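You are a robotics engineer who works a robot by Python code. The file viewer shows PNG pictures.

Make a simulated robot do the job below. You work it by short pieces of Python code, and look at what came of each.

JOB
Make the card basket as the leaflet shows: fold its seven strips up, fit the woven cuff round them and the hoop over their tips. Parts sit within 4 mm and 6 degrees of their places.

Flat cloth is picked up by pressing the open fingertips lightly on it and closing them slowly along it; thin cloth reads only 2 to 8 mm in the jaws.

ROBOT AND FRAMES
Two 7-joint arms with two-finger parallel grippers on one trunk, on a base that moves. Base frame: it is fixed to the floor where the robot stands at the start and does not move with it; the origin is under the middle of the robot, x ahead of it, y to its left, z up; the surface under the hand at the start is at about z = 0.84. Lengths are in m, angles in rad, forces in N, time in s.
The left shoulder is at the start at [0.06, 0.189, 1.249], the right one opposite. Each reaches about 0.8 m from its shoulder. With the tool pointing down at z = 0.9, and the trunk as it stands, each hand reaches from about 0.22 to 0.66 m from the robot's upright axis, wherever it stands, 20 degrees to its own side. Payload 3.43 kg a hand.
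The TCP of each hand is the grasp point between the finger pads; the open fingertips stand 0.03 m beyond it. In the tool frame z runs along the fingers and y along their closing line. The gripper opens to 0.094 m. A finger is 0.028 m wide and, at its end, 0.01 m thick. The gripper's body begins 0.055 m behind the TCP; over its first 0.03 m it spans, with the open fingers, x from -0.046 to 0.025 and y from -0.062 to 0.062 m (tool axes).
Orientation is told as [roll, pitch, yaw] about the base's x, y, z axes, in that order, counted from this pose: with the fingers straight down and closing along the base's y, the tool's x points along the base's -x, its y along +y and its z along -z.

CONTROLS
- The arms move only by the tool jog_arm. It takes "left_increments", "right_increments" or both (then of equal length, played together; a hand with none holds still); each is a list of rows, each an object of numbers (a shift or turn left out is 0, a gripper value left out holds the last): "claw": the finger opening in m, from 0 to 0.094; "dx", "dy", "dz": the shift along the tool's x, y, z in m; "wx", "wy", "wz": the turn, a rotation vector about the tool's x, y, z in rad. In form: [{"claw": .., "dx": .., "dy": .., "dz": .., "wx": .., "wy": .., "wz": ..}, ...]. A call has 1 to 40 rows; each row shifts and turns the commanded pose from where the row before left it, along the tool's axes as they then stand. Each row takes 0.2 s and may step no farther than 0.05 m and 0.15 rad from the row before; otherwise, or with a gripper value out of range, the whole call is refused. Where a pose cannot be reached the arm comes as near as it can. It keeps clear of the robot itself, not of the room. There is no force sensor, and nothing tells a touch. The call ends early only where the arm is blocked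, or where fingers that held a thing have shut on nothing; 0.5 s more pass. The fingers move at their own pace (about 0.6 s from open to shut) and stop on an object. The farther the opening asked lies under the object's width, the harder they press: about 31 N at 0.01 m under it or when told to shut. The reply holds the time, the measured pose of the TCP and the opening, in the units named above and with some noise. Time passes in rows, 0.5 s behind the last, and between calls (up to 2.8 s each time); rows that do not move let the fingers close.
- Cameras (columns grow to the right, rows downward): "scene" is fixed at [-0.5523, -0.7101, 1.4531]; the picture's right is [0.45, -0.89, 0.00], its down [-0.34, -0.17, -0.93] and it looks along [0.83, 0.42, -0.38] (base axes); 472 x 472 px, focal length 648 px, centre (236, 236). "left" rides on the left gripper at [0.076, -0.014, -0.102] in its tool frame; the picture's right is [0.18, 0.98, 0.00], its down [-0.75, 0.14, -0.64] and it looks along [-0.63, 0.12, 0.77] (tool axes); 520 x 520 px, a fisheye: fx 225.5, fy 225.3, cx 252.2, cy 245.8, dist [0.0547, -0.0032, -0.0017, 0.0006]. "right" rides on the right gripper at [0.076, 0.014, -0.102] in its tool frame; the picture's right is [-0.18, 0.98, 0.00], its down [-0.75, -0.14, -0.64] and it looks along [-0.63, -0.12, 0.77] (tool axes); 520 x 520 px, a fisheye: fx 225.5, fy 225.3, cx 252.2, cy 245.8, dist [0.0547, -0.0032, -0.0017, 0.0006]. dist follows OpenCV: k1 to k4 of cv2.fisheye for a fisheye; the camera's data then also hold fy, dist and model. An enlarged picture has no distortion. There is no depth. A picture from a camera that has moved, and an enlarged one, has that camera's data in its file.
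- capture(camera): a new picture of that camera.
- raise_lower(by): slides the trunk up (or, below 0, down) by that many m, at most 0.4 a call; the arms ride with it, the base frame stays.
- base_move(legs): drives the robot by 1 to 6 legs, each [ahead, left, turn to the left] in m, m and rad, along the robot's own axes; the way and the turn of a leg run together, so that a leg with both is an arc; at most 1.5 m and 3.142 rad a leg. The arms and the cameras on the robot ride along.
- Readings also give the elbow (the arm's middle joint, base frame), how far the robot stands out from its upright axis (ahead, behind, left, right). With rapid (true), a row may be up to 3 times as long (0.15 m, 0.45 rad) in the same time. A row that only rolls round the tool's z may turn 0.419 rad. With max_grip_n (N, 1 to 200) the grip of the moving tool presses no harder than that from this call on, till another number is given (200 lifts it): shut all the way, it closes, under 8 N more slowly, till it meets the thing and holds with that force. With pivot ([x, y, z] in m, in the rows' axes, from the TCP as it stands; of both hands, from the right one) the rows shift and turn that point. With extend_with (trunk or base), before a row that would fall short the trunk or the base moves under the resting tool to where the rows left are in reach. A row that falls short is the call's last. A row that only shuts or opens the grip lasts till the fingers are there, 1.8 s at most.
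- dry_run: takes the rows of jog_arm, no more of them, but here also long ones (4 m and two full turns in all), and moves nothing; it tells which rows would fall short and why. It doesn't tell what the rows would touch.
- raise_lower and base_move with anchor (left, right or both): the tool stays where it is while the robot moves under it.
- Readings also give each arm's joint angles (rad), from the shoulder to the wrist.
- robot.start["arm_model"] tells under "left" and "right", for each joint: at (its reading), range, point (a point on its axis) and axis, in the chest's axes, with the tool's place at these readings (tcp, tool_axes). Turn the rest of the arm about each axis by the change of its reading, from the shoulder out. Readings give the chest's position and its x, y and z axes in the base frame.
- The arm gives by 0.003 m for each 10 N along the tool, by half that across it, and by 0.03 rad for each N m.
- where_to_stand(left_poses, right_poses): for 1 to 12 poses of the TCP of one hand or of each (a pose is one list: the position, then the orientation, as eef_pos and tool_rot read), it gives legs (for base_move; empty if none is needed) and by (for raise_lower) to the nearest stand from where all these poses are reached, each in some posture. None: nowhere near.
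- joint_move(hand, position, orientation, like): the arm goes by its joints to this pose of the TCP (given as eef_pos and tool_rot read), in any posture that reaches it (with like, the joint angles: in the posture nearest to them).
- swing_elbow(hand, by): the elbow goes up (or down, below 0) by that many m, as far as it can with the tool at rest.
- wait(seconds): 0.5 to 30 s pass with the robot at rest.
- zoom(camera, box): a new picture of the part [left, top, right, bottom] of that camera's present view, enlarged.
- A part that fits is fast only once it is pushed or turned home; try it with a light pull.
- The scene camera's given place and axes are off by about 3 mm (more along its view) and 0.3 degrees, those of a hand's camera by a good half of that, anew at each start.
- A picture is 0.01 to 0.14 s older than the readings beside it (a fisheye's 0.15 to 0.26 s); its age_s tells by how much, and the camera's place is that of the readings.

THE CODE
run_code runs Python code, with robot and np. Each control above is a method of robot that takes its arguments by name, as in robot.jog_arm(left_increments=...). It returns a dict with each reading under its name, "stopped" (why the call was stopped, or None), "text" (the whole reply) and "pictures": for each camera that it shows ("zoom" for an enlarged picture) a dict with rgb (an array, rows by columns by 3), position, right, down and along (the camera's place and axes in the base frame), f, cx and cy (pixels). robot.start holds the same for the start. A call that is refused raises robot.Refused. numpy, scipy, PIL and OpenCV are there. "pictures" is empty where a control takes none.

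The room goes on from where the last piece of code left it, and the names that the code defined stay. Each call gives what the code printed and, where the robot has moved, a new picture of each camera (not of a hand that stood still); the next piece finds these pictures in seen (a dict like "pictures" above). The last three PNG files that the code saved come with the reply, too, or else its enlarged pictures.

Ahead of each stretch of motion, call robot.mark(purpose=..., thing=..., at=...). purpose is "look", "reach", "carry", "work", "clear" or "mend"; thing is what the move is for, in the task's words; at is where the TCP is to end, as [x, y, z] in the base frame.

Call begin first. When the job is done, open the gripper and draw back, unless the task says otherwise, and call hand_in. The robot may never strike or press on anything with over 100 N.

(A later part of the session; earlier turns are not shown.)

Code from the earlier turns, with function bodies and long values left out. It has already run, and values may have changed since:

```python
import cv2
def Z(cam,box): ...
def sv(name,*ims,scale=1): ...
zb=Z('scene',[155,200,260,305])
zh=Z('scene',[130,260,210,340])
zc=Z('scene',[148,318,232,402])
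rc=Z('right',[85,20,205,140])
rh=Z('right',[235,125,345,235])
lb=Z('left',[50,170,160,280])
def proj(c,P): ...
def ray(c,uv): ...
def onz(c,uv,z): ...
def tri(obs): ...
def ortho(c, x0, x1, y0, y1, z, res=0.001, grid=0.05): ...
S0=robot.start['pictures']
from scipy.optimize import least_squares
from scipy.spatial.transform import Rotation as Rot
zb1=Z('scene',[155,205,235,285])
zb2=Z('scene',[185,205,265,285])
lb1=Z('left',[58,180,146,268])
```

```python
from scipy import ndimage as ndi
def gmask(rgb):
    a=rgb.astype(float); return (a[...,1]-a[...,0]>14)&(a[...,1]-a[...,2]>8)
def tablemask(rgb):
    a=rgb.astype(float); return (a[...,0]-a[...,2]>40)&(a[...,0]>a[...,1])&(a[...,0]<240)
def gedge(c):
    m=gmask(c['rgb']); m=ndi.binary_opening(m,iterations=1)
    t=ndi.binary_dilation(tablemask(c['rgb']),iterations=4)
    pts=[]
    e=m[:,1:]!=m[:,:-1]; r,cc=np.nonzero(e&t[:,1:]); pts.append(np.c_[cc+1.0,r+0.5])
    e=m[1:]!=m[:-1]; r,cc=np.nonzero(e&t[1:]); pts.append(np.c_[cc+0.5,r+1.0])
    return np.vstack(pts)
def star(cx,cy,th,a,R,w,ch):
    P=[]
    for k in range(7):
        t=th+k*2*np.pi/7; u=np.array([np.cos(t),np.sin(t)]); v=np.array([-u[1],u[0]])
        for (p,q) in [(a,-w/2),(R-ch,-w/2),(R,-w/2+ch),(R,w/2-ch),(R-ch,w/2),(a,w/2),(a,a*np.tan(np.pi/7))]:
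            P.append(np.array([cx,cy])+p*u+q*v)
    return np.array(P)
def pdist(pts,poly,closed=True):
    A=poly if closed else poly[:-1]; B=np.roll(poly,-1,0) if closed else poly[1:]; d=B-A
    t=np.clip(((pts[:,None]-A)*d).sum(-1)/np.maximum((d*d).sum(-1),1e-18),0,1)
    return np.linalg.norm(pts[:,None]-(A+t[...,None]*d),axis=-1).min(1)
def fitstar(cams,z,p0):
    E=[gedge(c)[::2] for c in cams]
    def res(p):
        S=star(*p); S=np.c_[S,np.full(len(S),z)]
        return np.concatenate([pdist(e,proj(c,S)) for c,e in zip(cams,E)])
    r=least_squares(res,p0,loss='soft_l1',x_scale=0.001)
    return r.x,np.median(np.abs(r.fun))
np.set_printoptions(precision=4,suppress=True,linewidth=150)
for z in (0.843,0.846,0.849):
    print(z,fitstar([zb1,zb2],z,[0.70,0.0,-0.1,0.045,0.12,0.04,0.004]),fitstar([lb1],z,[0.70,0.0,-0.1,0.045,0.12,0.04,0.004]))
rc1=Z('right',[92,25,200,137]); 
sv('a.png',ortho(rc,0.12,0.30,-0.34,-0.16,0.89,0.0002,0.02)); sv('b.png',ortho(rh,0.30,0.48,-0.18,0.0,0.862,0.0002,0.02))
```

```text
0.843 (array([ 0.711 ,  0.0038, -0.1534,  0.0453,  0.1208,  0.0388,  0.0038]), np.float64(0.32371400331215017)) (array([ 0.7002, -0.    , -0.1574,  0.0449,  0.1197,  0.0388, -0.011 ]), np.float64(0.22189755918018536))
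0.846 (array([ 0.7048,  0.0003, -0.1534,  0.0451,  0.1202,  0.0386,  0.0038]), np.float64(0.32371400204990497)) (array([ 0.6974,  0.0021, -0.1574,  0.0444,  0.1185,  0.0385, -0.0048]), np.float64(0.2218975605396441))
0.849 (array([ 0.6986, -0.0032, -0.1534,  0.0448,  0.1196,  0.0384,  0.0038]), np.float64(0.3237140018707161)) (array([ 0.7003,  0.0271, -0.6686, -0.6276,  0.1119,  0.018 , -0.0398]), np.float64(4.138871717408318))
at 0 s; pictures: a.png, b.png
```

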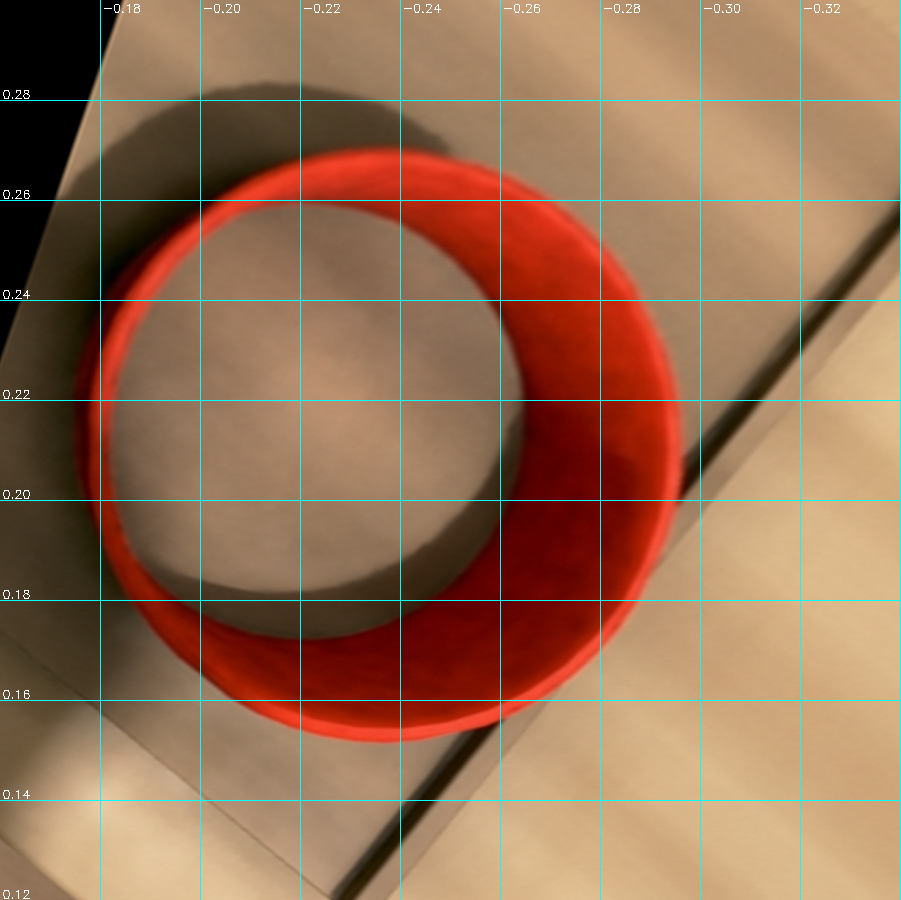

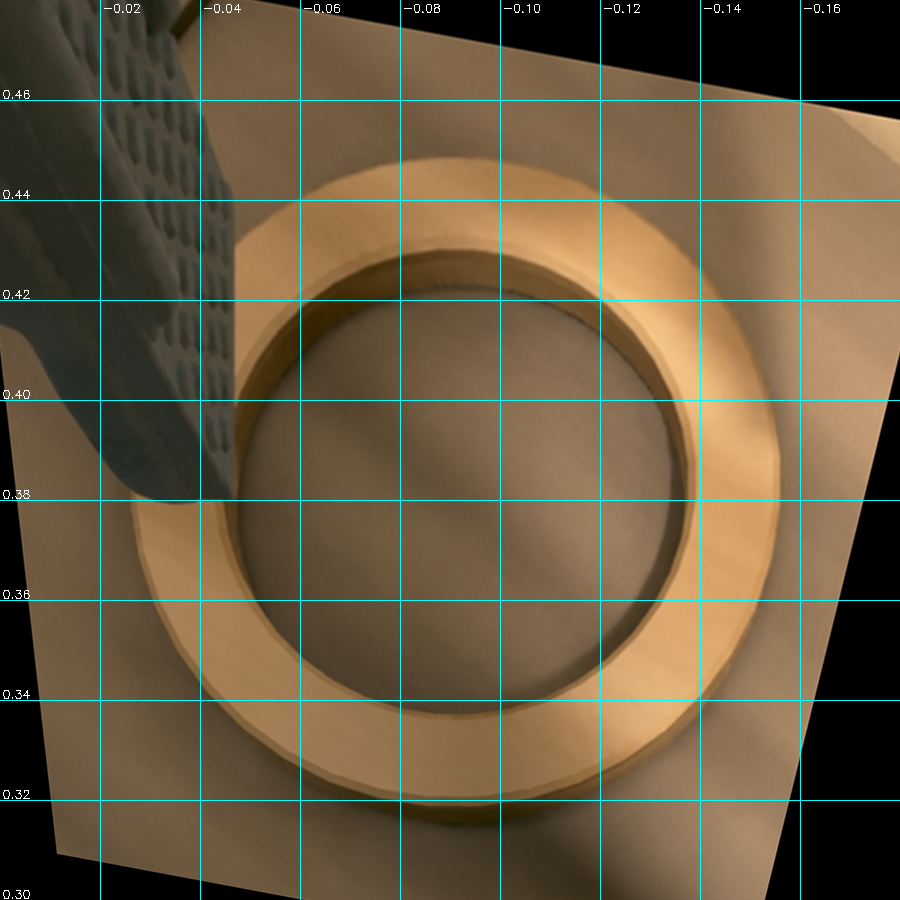

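```python
def circ(cx,cy,z,r,n=180):
    t=np.linspace(0,2*np.pi,n,endpoint=False); return np.c_[cx+r*np.cos(t),cy+r*np.sin(t),np.full(n,z)]
def draw(c,curves,scale=2,col=(0,255,255),closed=True):
    im=cv2.resize(c['rgb'],None,fx=scale,fy=scale,interpolation=cv2.INTER_CUBIC)
    for P in curves:
        uv=proj(c,P)*scale-0.5
        uv=np.clip(uv,-20000,20000)
        cv2.polylines(im,[np.round(uv*16).astype(np.int32)],closed,col,1,cv2.LINE_AA,4)
    return im
def fitc(P):
    A=np.c_[2*P[:,0],2*P[:,1],np.ones(len(P))]; s=np.linalg.lstsq(A,(P[:,:2]**2).sum(1),rcond=None)[0]
    return np.array([s[0],s[1],np.sqrt(s[2]+s[0]**2+s[1]**2)])
# scene points (from the 1.6x picture)
ct=np.array([(793,278),(1150,94),(1462,255),(1120,453),(900,152),(1380,150)],float); ct[:,0]-=755; ct/=1.6
hi=np.array([(153,375),(390,257),(611,350),(370,468)],float)/1.6
ho=np.array([(61,390),(390,214),(702,360),(370,531)],float)/1.6
def o2w(px,x1,y1,res,z): px=np.array(px,float); return np.c_[x1-px[:,1]*res,y1-px[:,0]*res,np.full(len(px),z)]
ctr=proj(rc,o2w([(90,445),(385,148),(682,445),(385,742)],0.30,-0.16,0.0002,0.89))
cbr=proj(rc,o2w([(300,203),(524,415),(305,640),(458,265)],0.30,-0.16,0.0002,0.89))
hor=proj(rh,o2w([(455,157),(780,480),(455,806),(132,505)],0.48,0.0,0.0002,0.862))
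for z in (0.885,0.89,0.895): print('cuff top',z,fitc(onz(zc,ct,z)),fitc(onz(rc,ctr,z)))
for z in (0.843,0.846,0.849): print('cuff bottom',z,fitc(onz(rc,cbr,z)))
for z in (0.858,0.862,0.866): print('hoop',z,fitc(onz(zh,ho,z)),fitc(onz(zh,hi,z)),fitc(onz(rh,hor,z)))
r=robot.capture(camera='left'); print(r.keys(), r['text'])
for i in range(4):
    c=robot.capture(camera='left')['pictures']['left']; print(c['position'],c['along'])
zl=Z('scene',[240,115,472,370])
# leaflet plane from its corners
cs=np.array([(183.5,18.5),(464,127),(281,458),(56,264.5)])
def resl(p):
    R=Rot.from_rotvec(p[:3]).as_matrix(); o=zl['position']+ray(zl,p[3:5])*1.5
    P=np.array([o,o+R[:,0]*p[5],o+R[:,0]*p[5]+R[:,1]*p[6],o+R[:,1]*p[6]])
    return (proj(zl,P)-cs).ravel()
ex=np.array([-0.607,-0.795,0]); ey=np.array([-0.4,0.3,-0.866]); R0=np.c_[ex,ey,np.cross(ex,ey)]
s=least_squares(resl,np.r_[Rot.from_matrix(R0).as_rotvec(),cs[0],0.42,0.3]); print(s.x,s.fun)
RL=Rot.from_rotvec(s.x[:3]).as_matrix(); oL=zl['position']+ray(zl,s.x[3:5])*1.5; WL,HL=s.x[5:7]; print(RL,oL)
def leafrect(a0,a1,b0,b1,res):
    A,B=np.meshgrid(np.arange(a0,a1,res),np.arange(b0,b1,res))
    P=oL+A[...,None]*RL[:,0]+B[...,None]*RL[:,1]
    uv=proj(S0['scene'],P); out=np.zeros(A.shape+(3,),np.uint8)
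    for x in range(int(uv[...,0].min())-2,int(uv[...,0].max()),70):
        for y in range(int(uv[...,1].min())-2,int(uv[...,1].max()),70):
            x=min(x,472-79)
            c=Z('scene',[x,y,x+79,y+79]); q=(proj(c,P)-0.5).astype(np.float32)
            m=(q>2).all(-1)&(q<469).all(-1)
            out[m]=cv2.remap(c['rgb'],q[...,0],q[...,1],cv2.INTER_CUBIC)[m]
    return out
LF=leafrect(0,WL,0,HL,WL/3000)
sv('a.png',LF,scale=0.5); print(LF.shape)
```

```text
cuff top 0.885 [ 0.2271 -0.23    0.0605] [ 0.2103 -0.2395  0.0604]
cuff top 0.89 [ 0.2202 -0.2342  0.06  ] [ 0.211  -0.2372  0.0593]
cuff top 0.895 [ 0.2134 -0.2384  0.0594] [ 0.2117 -0.2349  0.0582]
cuff bottom 0.843 [ 0.21   -0.2396  0.0517]
cuff bottom 0.846 [ 0.2103 -0.2385  0.0511]
cuff bottom 0.849 [ 0.2107 -0.2373  0.0506]
hoop 0.858 [ 0.4018 -0.0822  0.0686] [ 0.4038 -0.0809  0.0474] [ 0.3856 -0.0907  0.0658]
hoop 0.862 [ 0.3954 -0.0864  0.0682] [ 0.3973 -0.0852  0.0471] [ 0.3837 -0.0911  0.0649]
hoop 0.866 [ 0.389  -0.0906  0.0677] [ 0.3909 -0.0894  0.0468] [ 0.3818 -0.0915  0.064 ]
dict_keys(['stopped', 'text', 'taken', 'pictures']) taken
[0.4099 0.2172 1.147 ] [ 0.6297  0.1169 -0.768 ]
[0.4099 0.2172 1.147 ] [ 0.6297  0.1169 -0.768 ]
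[0.4099 0.2172 1.147 ] [ 0.6297  0.1169 -0.768 ]
[0.4099 0.2172 1.147 ] [ 0.6297  0.1169 -0.768 ]
[ -1.0385   2.1488  -1.2514 182.8714  18.2491   0.4781   0.3432] [-0.5975 -0.1823  0.501   0.1875 -0.4702 -0.3013  0.5445  0.3315]
[[-0.6194 -0.3838  0.6849]
 [-0.7851  0.3074 -0.5377]
 [-0.0042 -0.8707 -0.4917]] [ 0.8264 -0.2138  1.1325]
(2154, 3000, 3)
at 0 s; pictures: a.png
```

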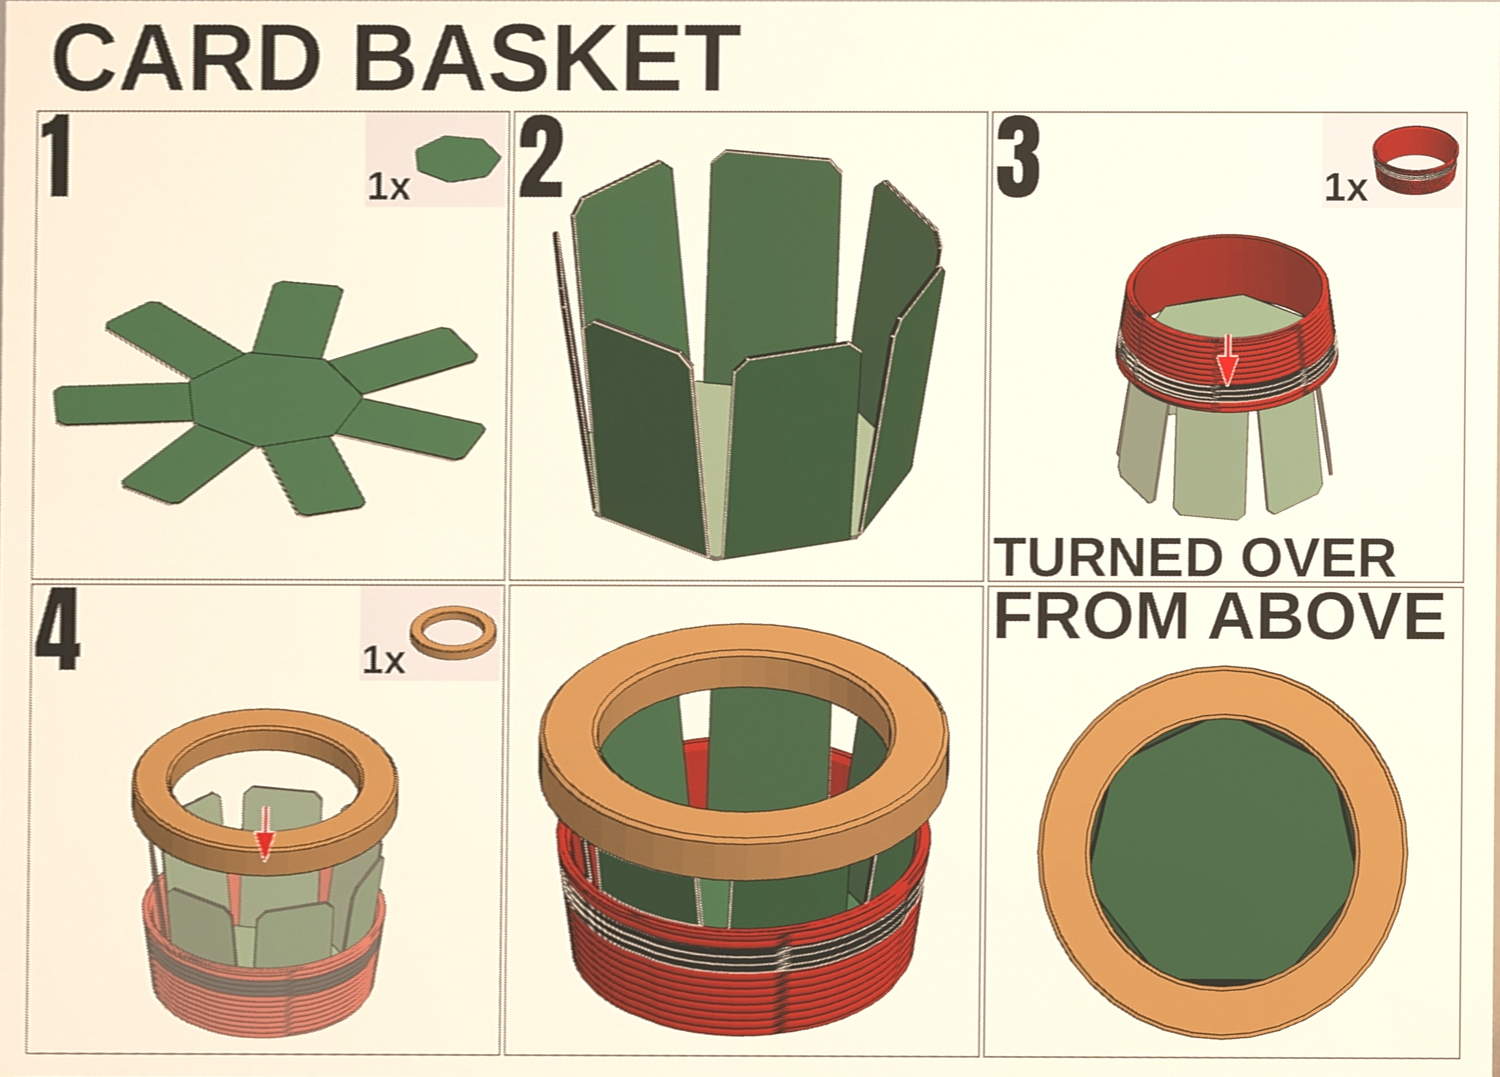

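```python
sv('a.png',LF[220:1160,1020:1980],scale=1.5); sv('b.png',LF[1180:2120,1020:1980],scale=1.5); sv('c.png',LF[1380:2100,220:860],LF[420:1080,2160:2740],scale=1.5)
```

```text
at 0 s; pictures: a.png, b.png, c.png
```

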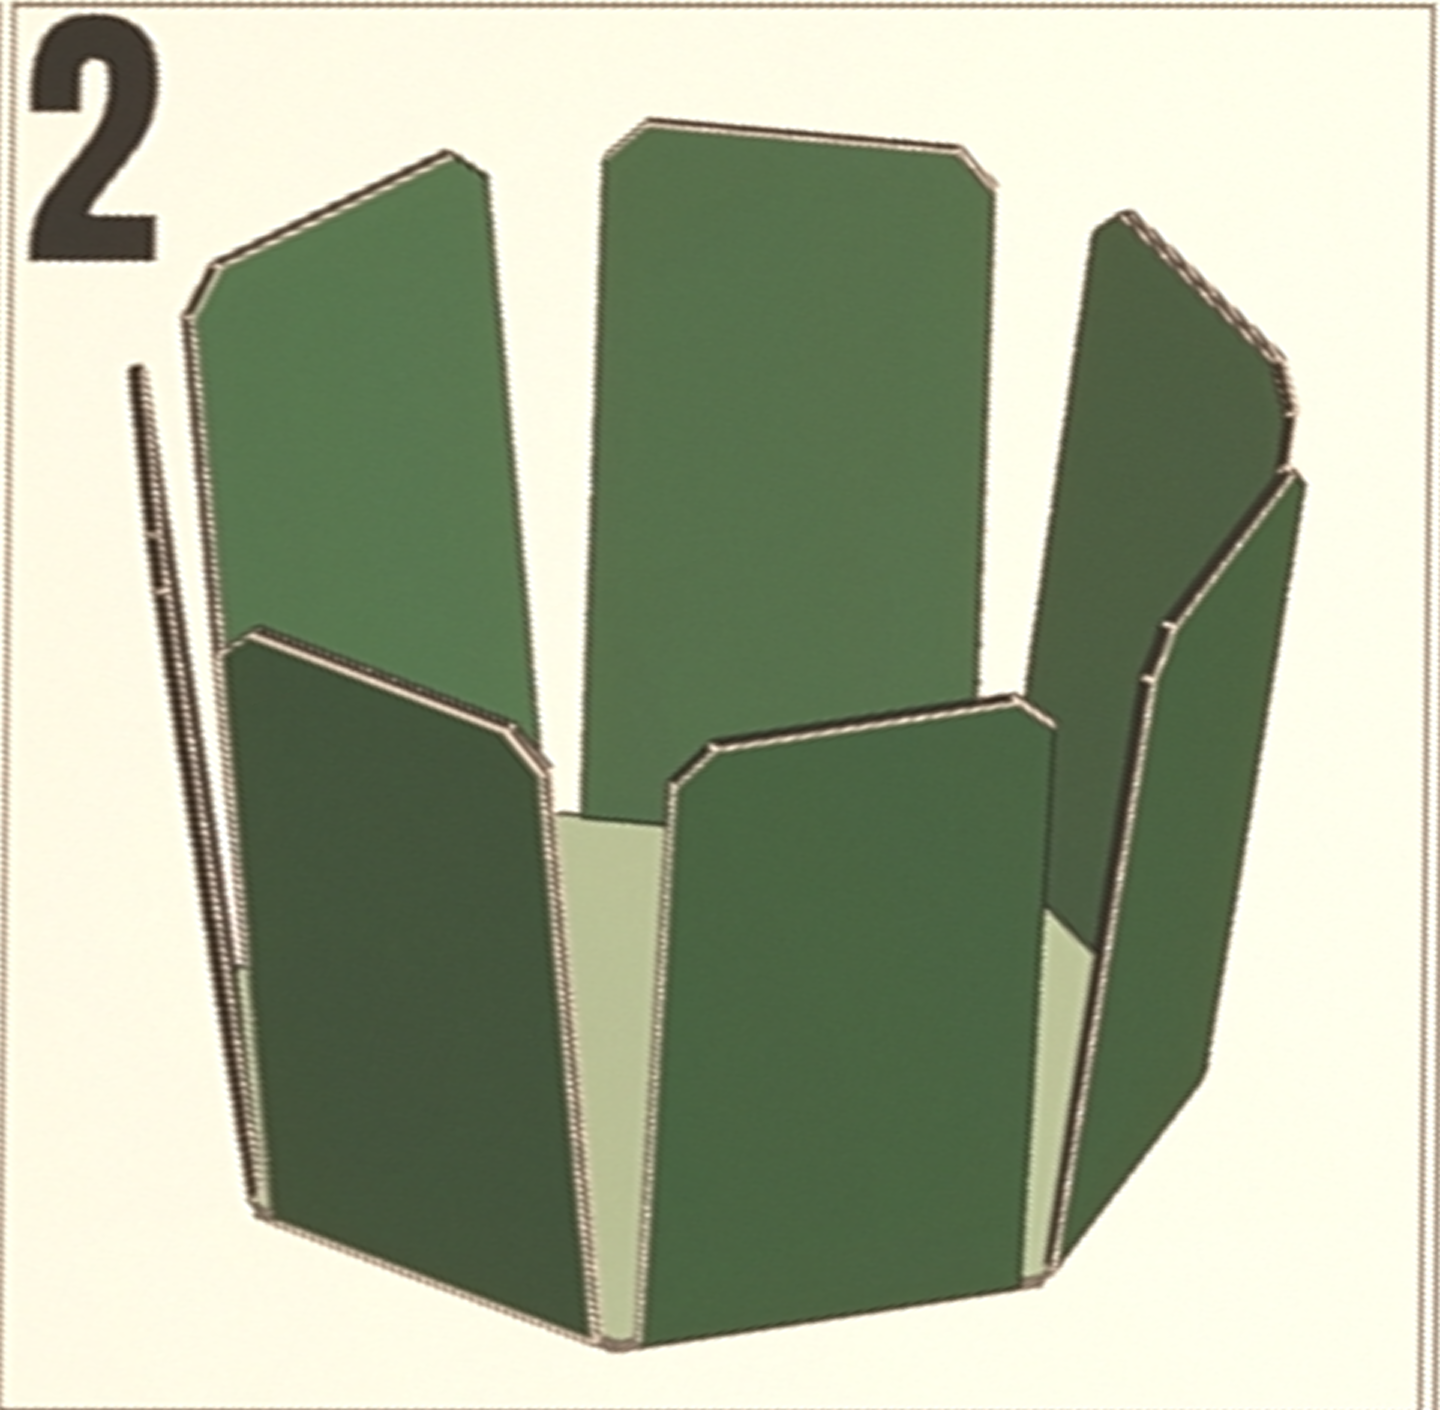

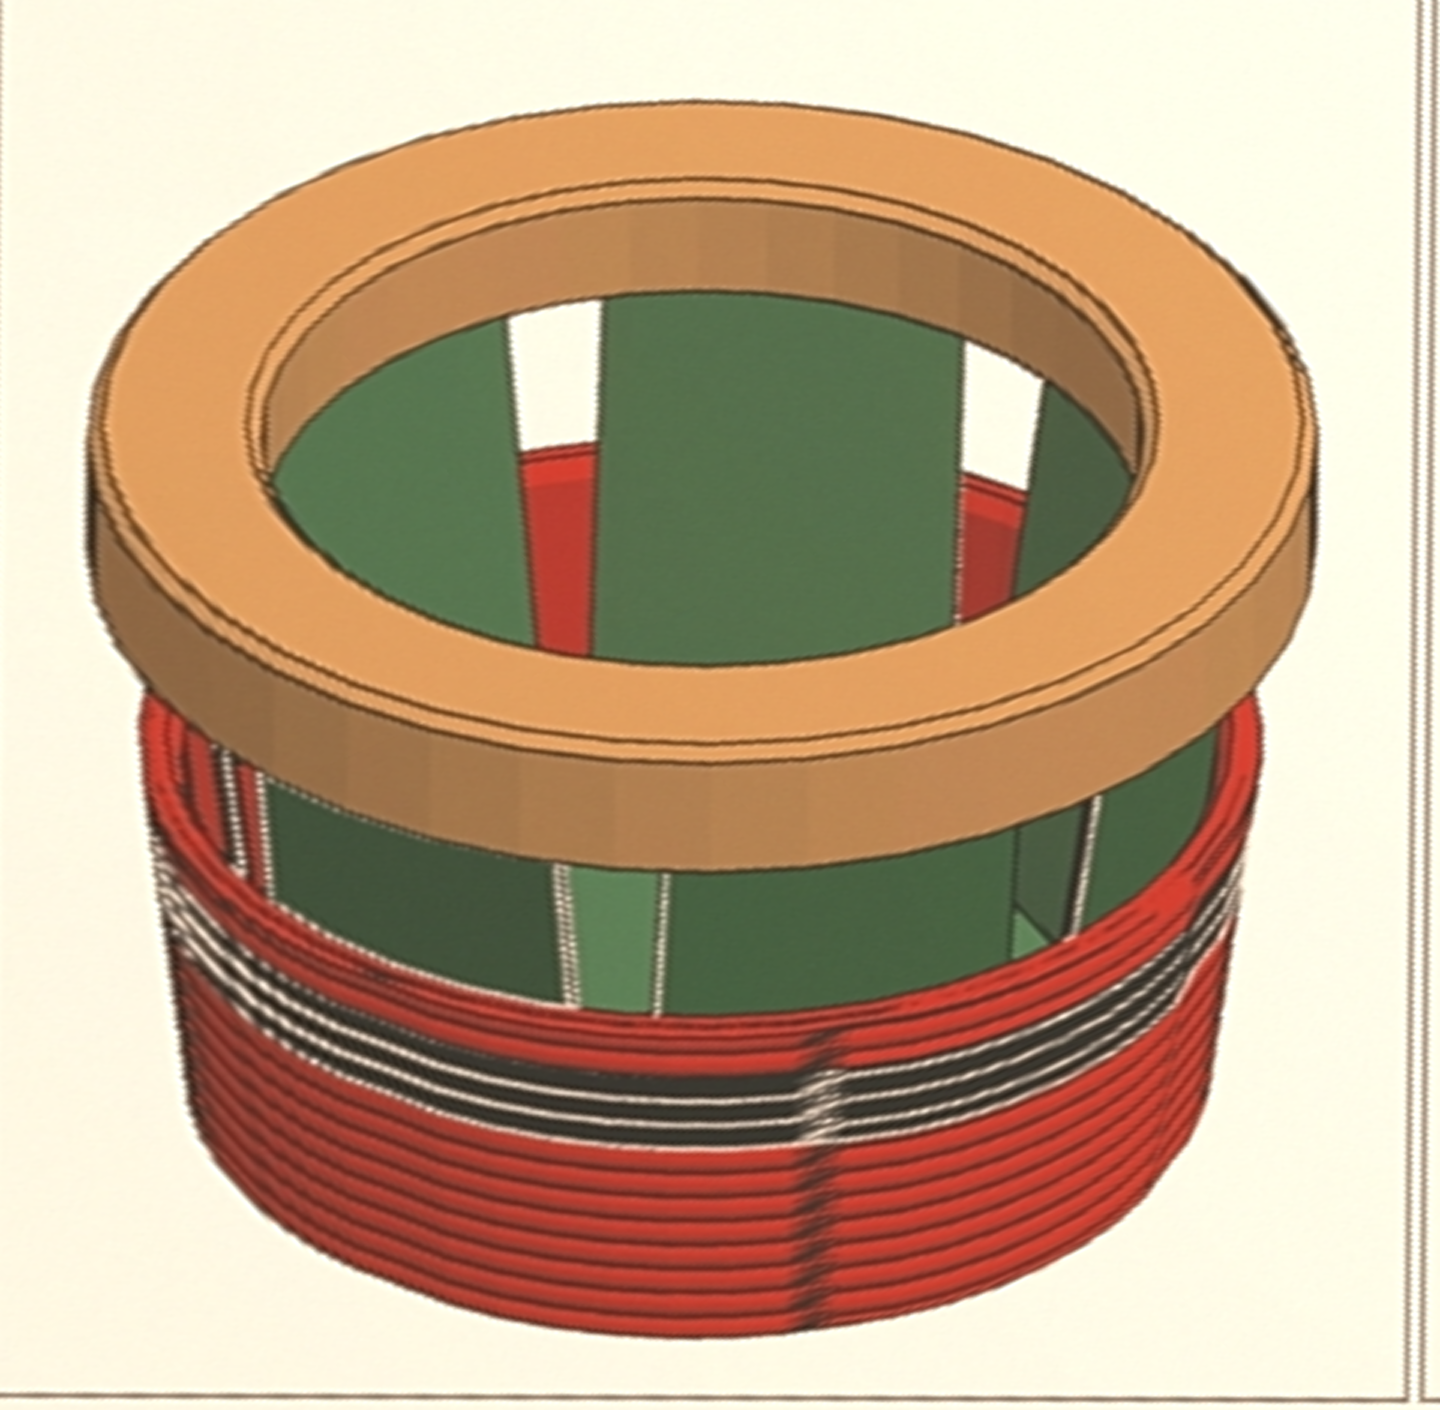

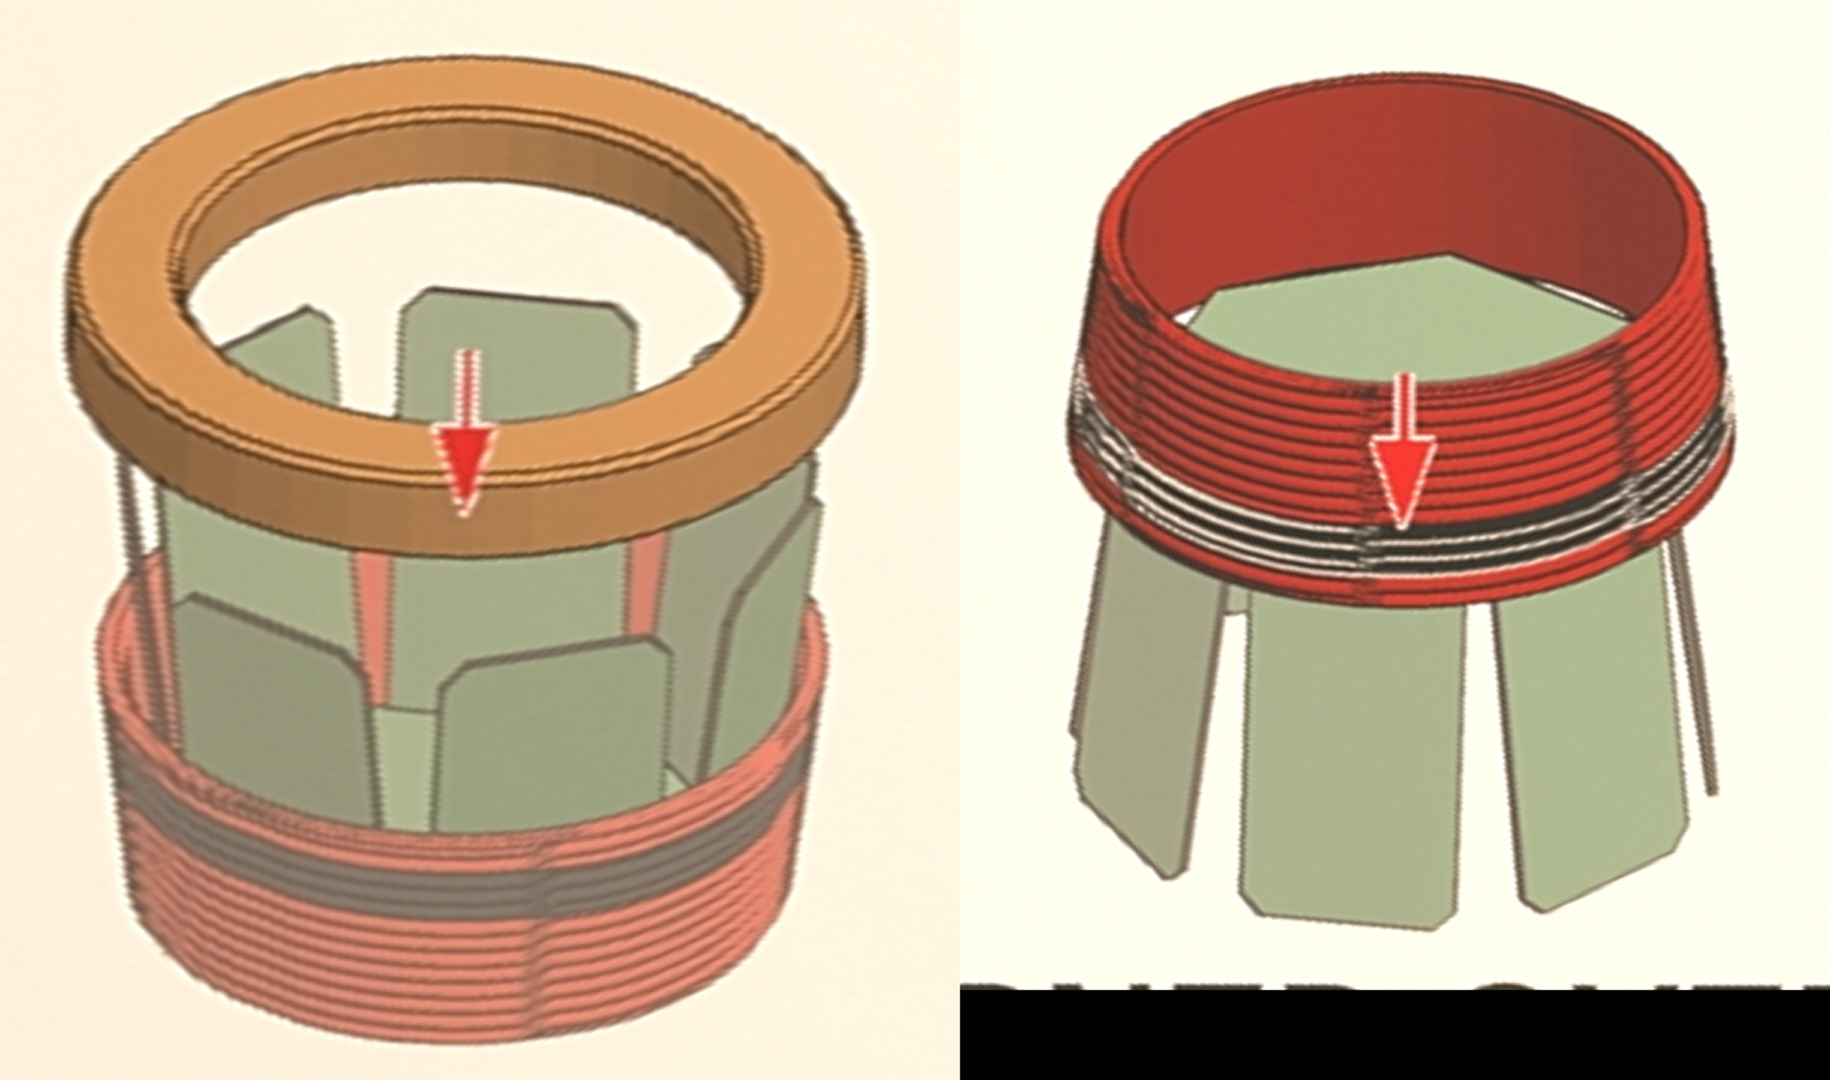

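```python
R00=np.diag([-1.,1,-1])
def Rt(rpy): return Rot.from_euler('xyz',rpy).as_matrix()@R00
def rpy_of(R): return Rot.from_matrix(R@R00).as_euler('xyz')
LOG=[]
def show(r,hands=('left','right')):
    LOG.append(r)
    print('t',r.get('clock'),'stopped',r['stopped'])
    for h in hands:
        if h+'_eef_pos' in r: print(' ',h,r[h+'_eef_pos'],r[h+'_tool_rot'],r[h+'_gripper_width'])
robot.mark(purpose='reach',thing='card blank with seven strips',at=[0.507,-0.161,1.045])
r=robot.base_move(legs=[[-0.01,-0.06,-0.65]]); LOG.append(r); print(r['text'])
```

```text
clock: 2.5
left_eef_pos: [0.4994, -0.1603, 1.045]
left_tool_rot: [0.001, 0.001, -0.642]
left_gripper_width: 0.0937
left_joint angles: [0.101, 0.602, 0.323, 1.58, 0.0, 0.637, -0.101]
left_elbow: [0.3343, -0.0614, 1.447]
right_eef_pos: [0.1508, -0.356, 1.046]
right_tool_rot: [0.0, 0.003, -0.643]
right_gripper_width: 0.0939
right_joint angles: [-0.209, 0.225, 0.463, 2.185, -0.002, 0.271, 0.209]
right_elbow: [0.0556, -0.3106, 1.5064]
trunk travel left (down, up): [-0.821, 0.169]
robot x, y, heading: [-0.0278, -0.0534, -0.642]
stands out: [0.532, 0.247, 0.294, 0.267]
chest position: [-0.027, -0.0546, 1.2482]
chest axes: [[0.8011, -0.5986, -0.0017], [0.5986, 0.8011, 0.0001], [0.0014, -0.0011, 1.0]]
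at 3 s; pictures: scene, right, left
```

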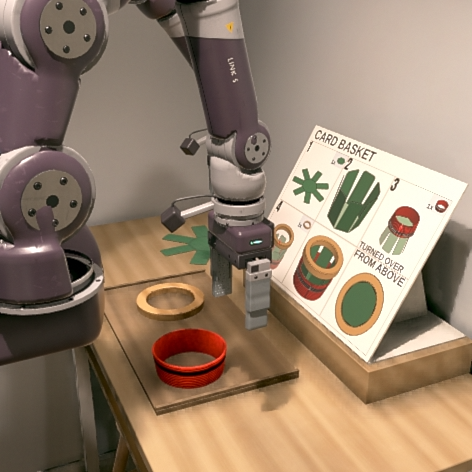

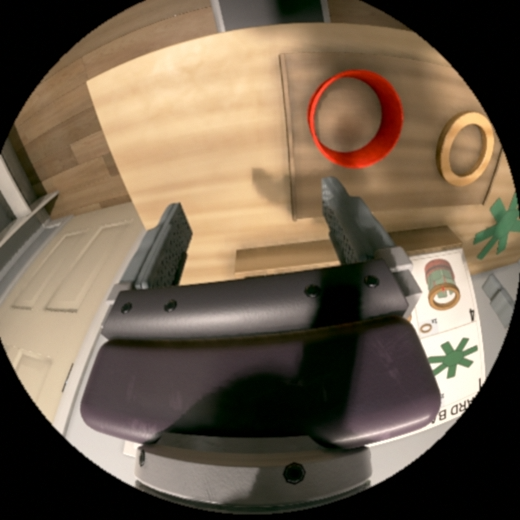

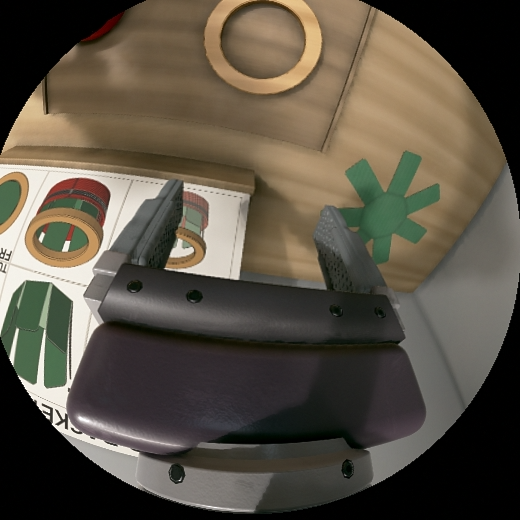

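```python
S1=dict(seen)
lb2=Z('left',[330,145,450,265]); lh2=Z('left',[198,0,328,130]); rc2=Z('right',[300,64,410,174]); rh2=Z('right',[420,104,510,194])
lf=Z('left',[140,120,360,340])
for z in (0.843,0.846):
    print(z,fitstar([lb2],z,[0.698,0.0,-0.155,0.045,0.12,0.0385,0.004]))
for c in (lb2,S1['left'],rc2,S1['right']): print(c['position'],c['right'],c['along'])
sv('a.png',lb2,lh2,scale=1.5); sv('b.png',rc2,rh2,scale=1.5)
f1=Z('left',[135,170,222,257]); f2=Z('left',[290,195,377,282]); f3=Z('scene',[200,255,280,335])
sv('c.png',f1,f2,f3,scale=1.2)
```

```text
0.843 (array([ 0.7005, -0.0015, -0.1559,  0.0448,  0.1195,  0.0386,  0.0039]), np.float64(0.19609020670719332))
0.846 (array([ 0.6978, -0.0027, -0.1559,  0.0443,  0.1183,  0.0382,  0.0039]), np.float64(0.19609054313682373))
[ 0.4312 -0.1257  1.1472] [ 0.4413  0.8974 -0.0013] [ 0.5727 -0.2827 -0.7695]
[ 0.4312 -0.1257  1.1472] [ 0.4413  0.8974 -0.0013] [ 0.5727 -0.2827 -0.7695]
[ 0.1002 -0.2978  1.1499] [ 0.7358  0.6773 -0.0001] [ 0.4338 -0.4715 -0.7678]
[ 0.1002 -0.2978  1.1499] [ 0.7358  0.6773 -0.0001] [ 0.4338 -0.4715 -0.7678]
at 3 s; pictures: a.png, b.png, c.png
```

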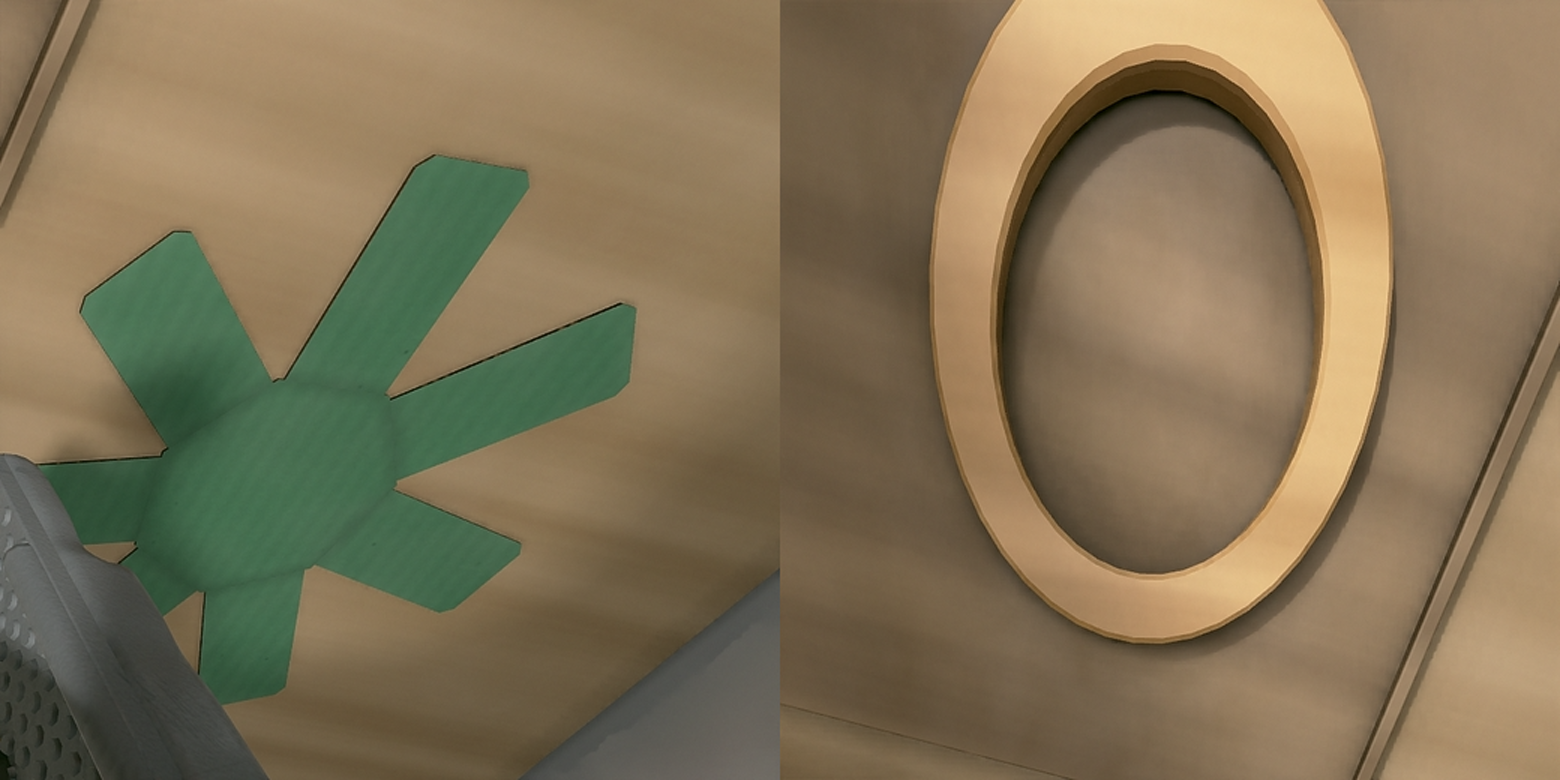

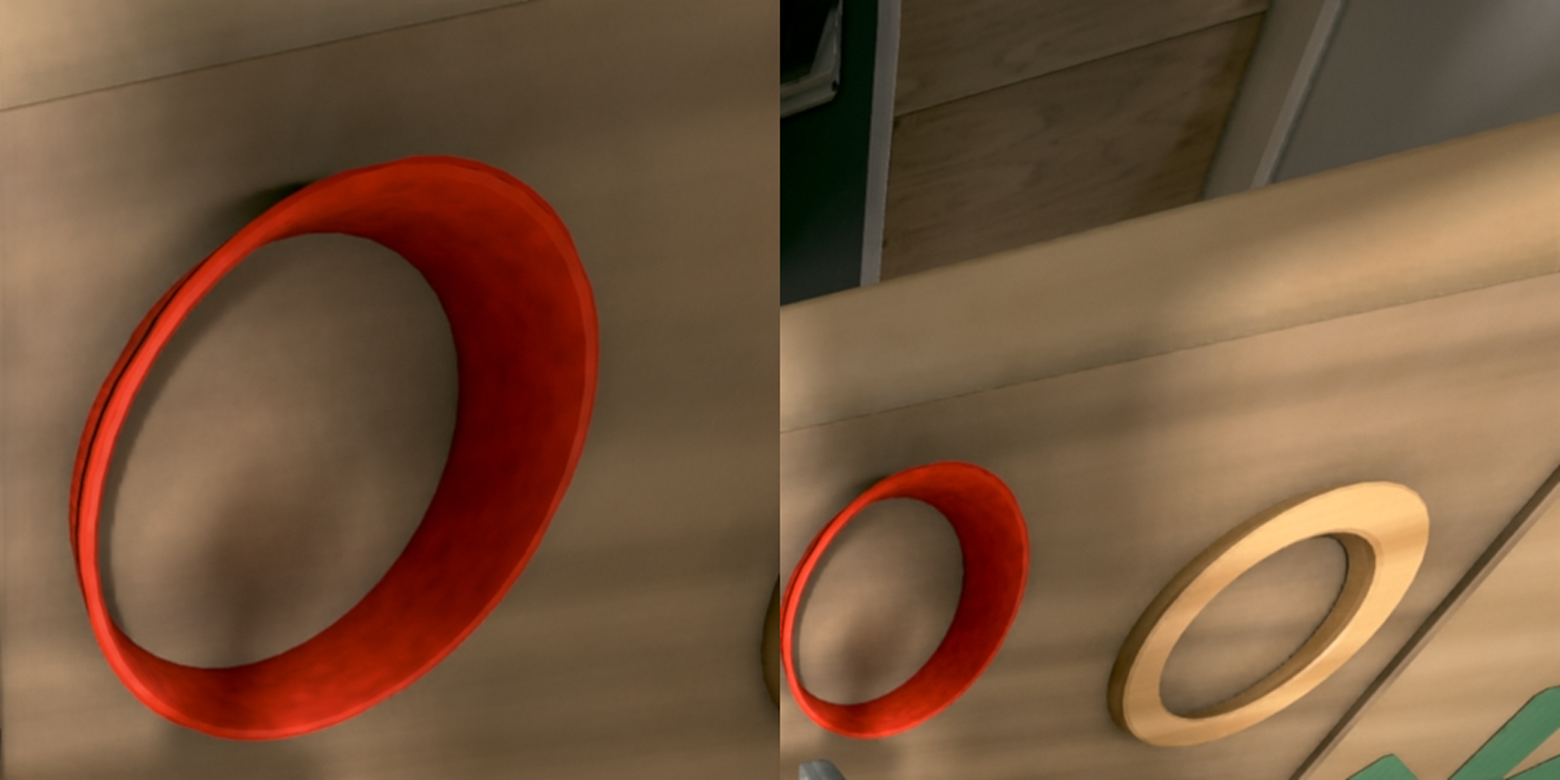

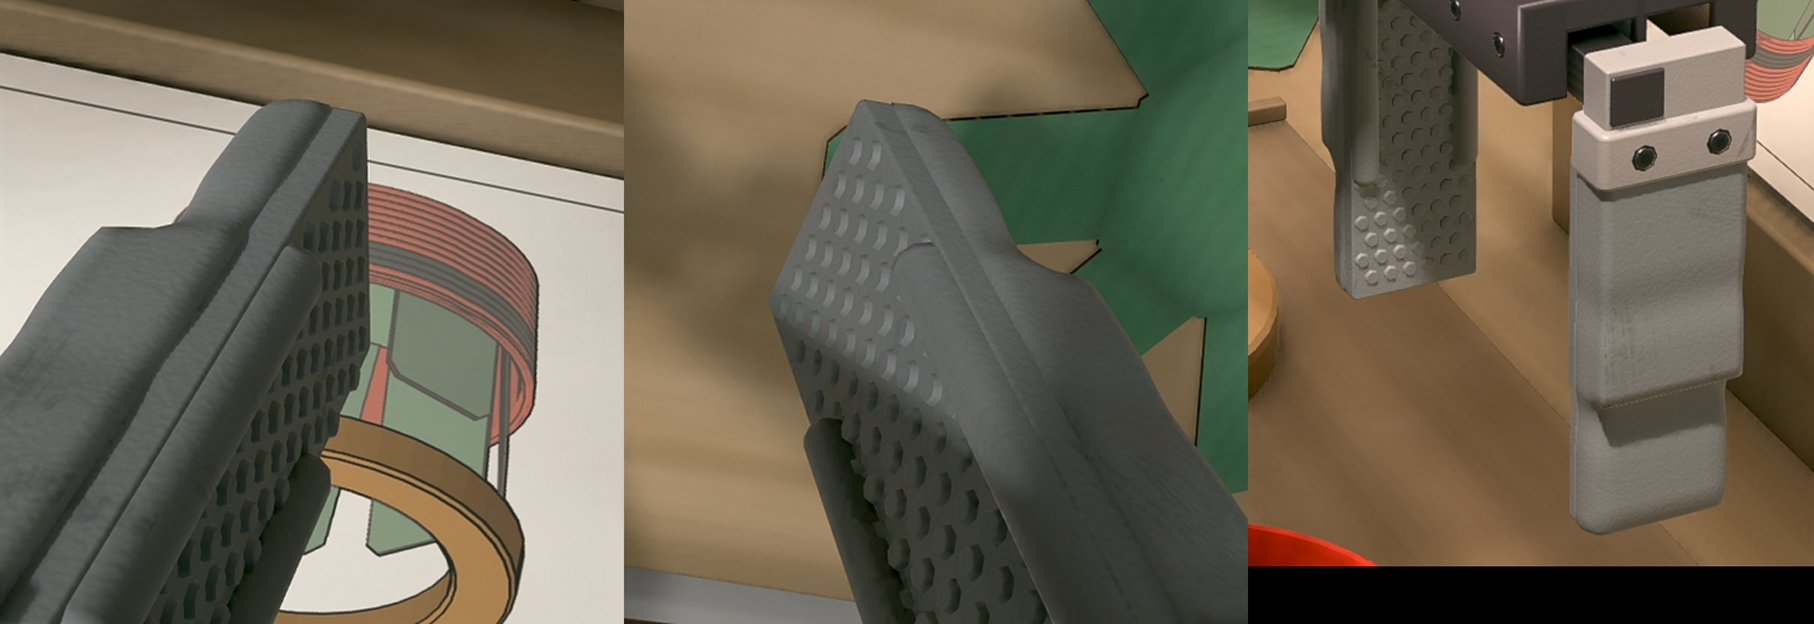

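```python
from scipy.interpolate import PchipInterpolator
def last(key):
    for r in LOG[::-1]:
        if key in r: return r[key]
def meas(h): return np.array(last(h+'_eef_pos'),float),Rt(last(h+'_tool_rot'))
CMD={h:meas(h) for h in ('left','right')}
def rows_from(p,R,poses):
    rows=[]
    for q in poses:
        p1,R1=q[0],q[1]
        d=R.T@(p1-p); w=Rot.from_matrix(R.T@R1).as_rotvec()
        row=dict(dx=d[0],dy=d[1],dz=d[2],wx=w[0],wy=w[1],wz=w[2])
        if len(q)>2 and q[2] is not None: row['claw']=q[2]
        rows.append({k:float(v) for k,v in row.items()}); p,R=p1,R1
    return rows
def plan(p,R,pts,R1=None,n=10,claw=None,ease=True):
    # Bezier through control points pts (last is the goal)
    C=np.array([p]+[np.array(q,float) for q in pts]); R1=R if R1 is None else R1
    w=Rot.from_matrix(R.T@R1).as_rotvec()
    def bez(t):
        Q=C.copy()
        while len(Q)>1: Q=Q[:-1]*(1-t)+Q[1:]*t
        return Q[0]
    T=np.linspace(0,1,201); B=np.array([bez(t) for t in T]); L=np.r_[0,np.cumsum(np.linalg.norm(np.diff(B,axis=0),axis=1)+1e-12)]; L/=L[-1]
    out=[]
    for i in range(1,n+1):
        s=i/n; s=(1-np.cos(np.pi*s))/2 if ease else s
        out.append((bez(np.interp(s,L,T)),R@Rot.from_rotvec(w*s).as_matrix(),claw))
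    return out
def run(h,poses,quiet=False,**kw):
    p,R=CMD[h]; r=robot.jog_arm(**{h+'_increments':rows_from(p,R,poses)},**kw)
    CMD[h]=(poses[-1][0],poses[-1][1]); show(r,(h,))
    print('   cmd',CMD[h][0],rpy_of(CMD[h][1]),'err mm',(meas(h)[0]-CMD[h][0])*1000)
    if r['stopped'] or not quiet: print([l for l in r['text'].split('\n') if l.split(':')[0] not in r])
    return r
def toolpt(h,q):
    p,R=meas(h); return p+np.asarray(q)@R.T
# fingertip corners as the left camera sees them
p,R=meas('left')
for c,uv in [(f1,(366/1.2,114/1.2)),(f1,(369/1.2,340/1.2)),(f2,((860-624)/1.2,100/1.2)),(f2,((769-624)/1.2,300/1.2))]:
    o=R.T@(c['position']-p); d=R.T@ray(c,np.array(uv)); print(o,o+d*(0.03-o[2])/d[2])
BC=np.array([0.701,-0.001]); th3=-0.1565+3*2*np.pi/7; u3=np.array([np.cos(th3),np.sin(th3)])
G=np.r_[BC+0.072*u3,0.871]; RG=Rt([0,0,th3-np.pi]); print(G,th3-np.pi)
poses=plan(p,R,[G+[-0.02,-0.01,0.16],G+[0,0,0.03]],RG,n=13,claw=0.049)
Rc=Rt([0,0,-2.1]); Pc=np.array([0.211,-0.239,0.915])+0.072*Rc[:,0]
print(robot.dry_run(left_increments=rows_from(p,R,poses+[(G,RG),(G+[0,0,0.07],RG),(Pc+[0,0,0.03],Rc),(Pc,Rc)]))['text'])
```

```text
[ 0.0754 -0.013  -0.1021] [ 0.0126 -0.0463  0.03  ]
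[ 0.0754 -0.013  -0.1021] [-0.0138 -0.0464  0.03  ]
[ 0.0754 -0.013  -0.1021] [0.0125 0.0495 0.03  ]
[ 0.0754 -0.013  -0.1021] [-0.0146  0.0495  0.03  ]
[0.6418 0.04   0.871 ] -0.6052989505128274
every row is in reach
at 3 s; pictures: scene
```

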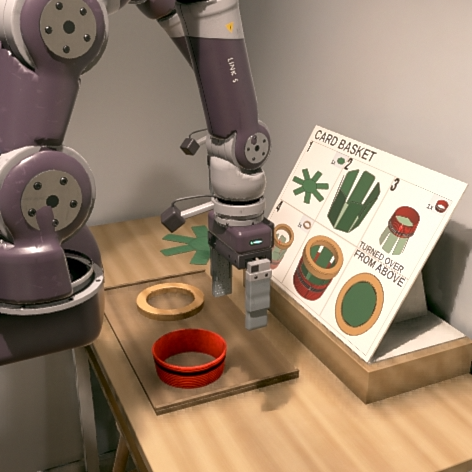

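```python
robot.mark(purpose='reach',thing='card blank, by its near strip',at=G.tolist())
r=run('left',poses)
print(r['pictures'].keys())
lb3=Z('left',[130,90,380,340]); lb3a=Z('left',[180,140,320,280])
sb3=Z('scene',[155,205,240,290])
for z in (0.841,0.842,0.843):
    print(z,fitstar([lb3],z,[0.701,0.0,-0.155,0.045,0.12,0.0385,0.004]))
sv('a.png',lb3,lb3a,scale=1.7); sv('b.png',sb3,scale=2)
```

```text
t 6.2 stopped None
  left [0.6414, 0.0415, 0.9009] [-0.004, 0.004, -0.608] 0.0485
   cmd [0.6418 0.04   0.901 ] [ 0.      0.     -0.6053] err mm [-0.3921  1.5314 -0.1   ]
[]
dict_keys([])
0.841 (array([ 0.7034, -0.0014, -0.1574,  0.0457,  0.1222,  0.0395,  0.004 ]), np.float64(0.2012170643383433))
0.842 (array([ 0.7026, -0.001 , -0.1574,  0.0455,  0.1214,  0.0393,  0.004 ]), np.float64(0.2012170627949954))
0.843 (array([ 0.7018, -0.0005, -0.1574,  0.0452,  0.1207,  0.039 ,  0.004 ]), np.float64(0.2012170643345129))
at 6 s; pictures: scene, left, a.png, b.png
```

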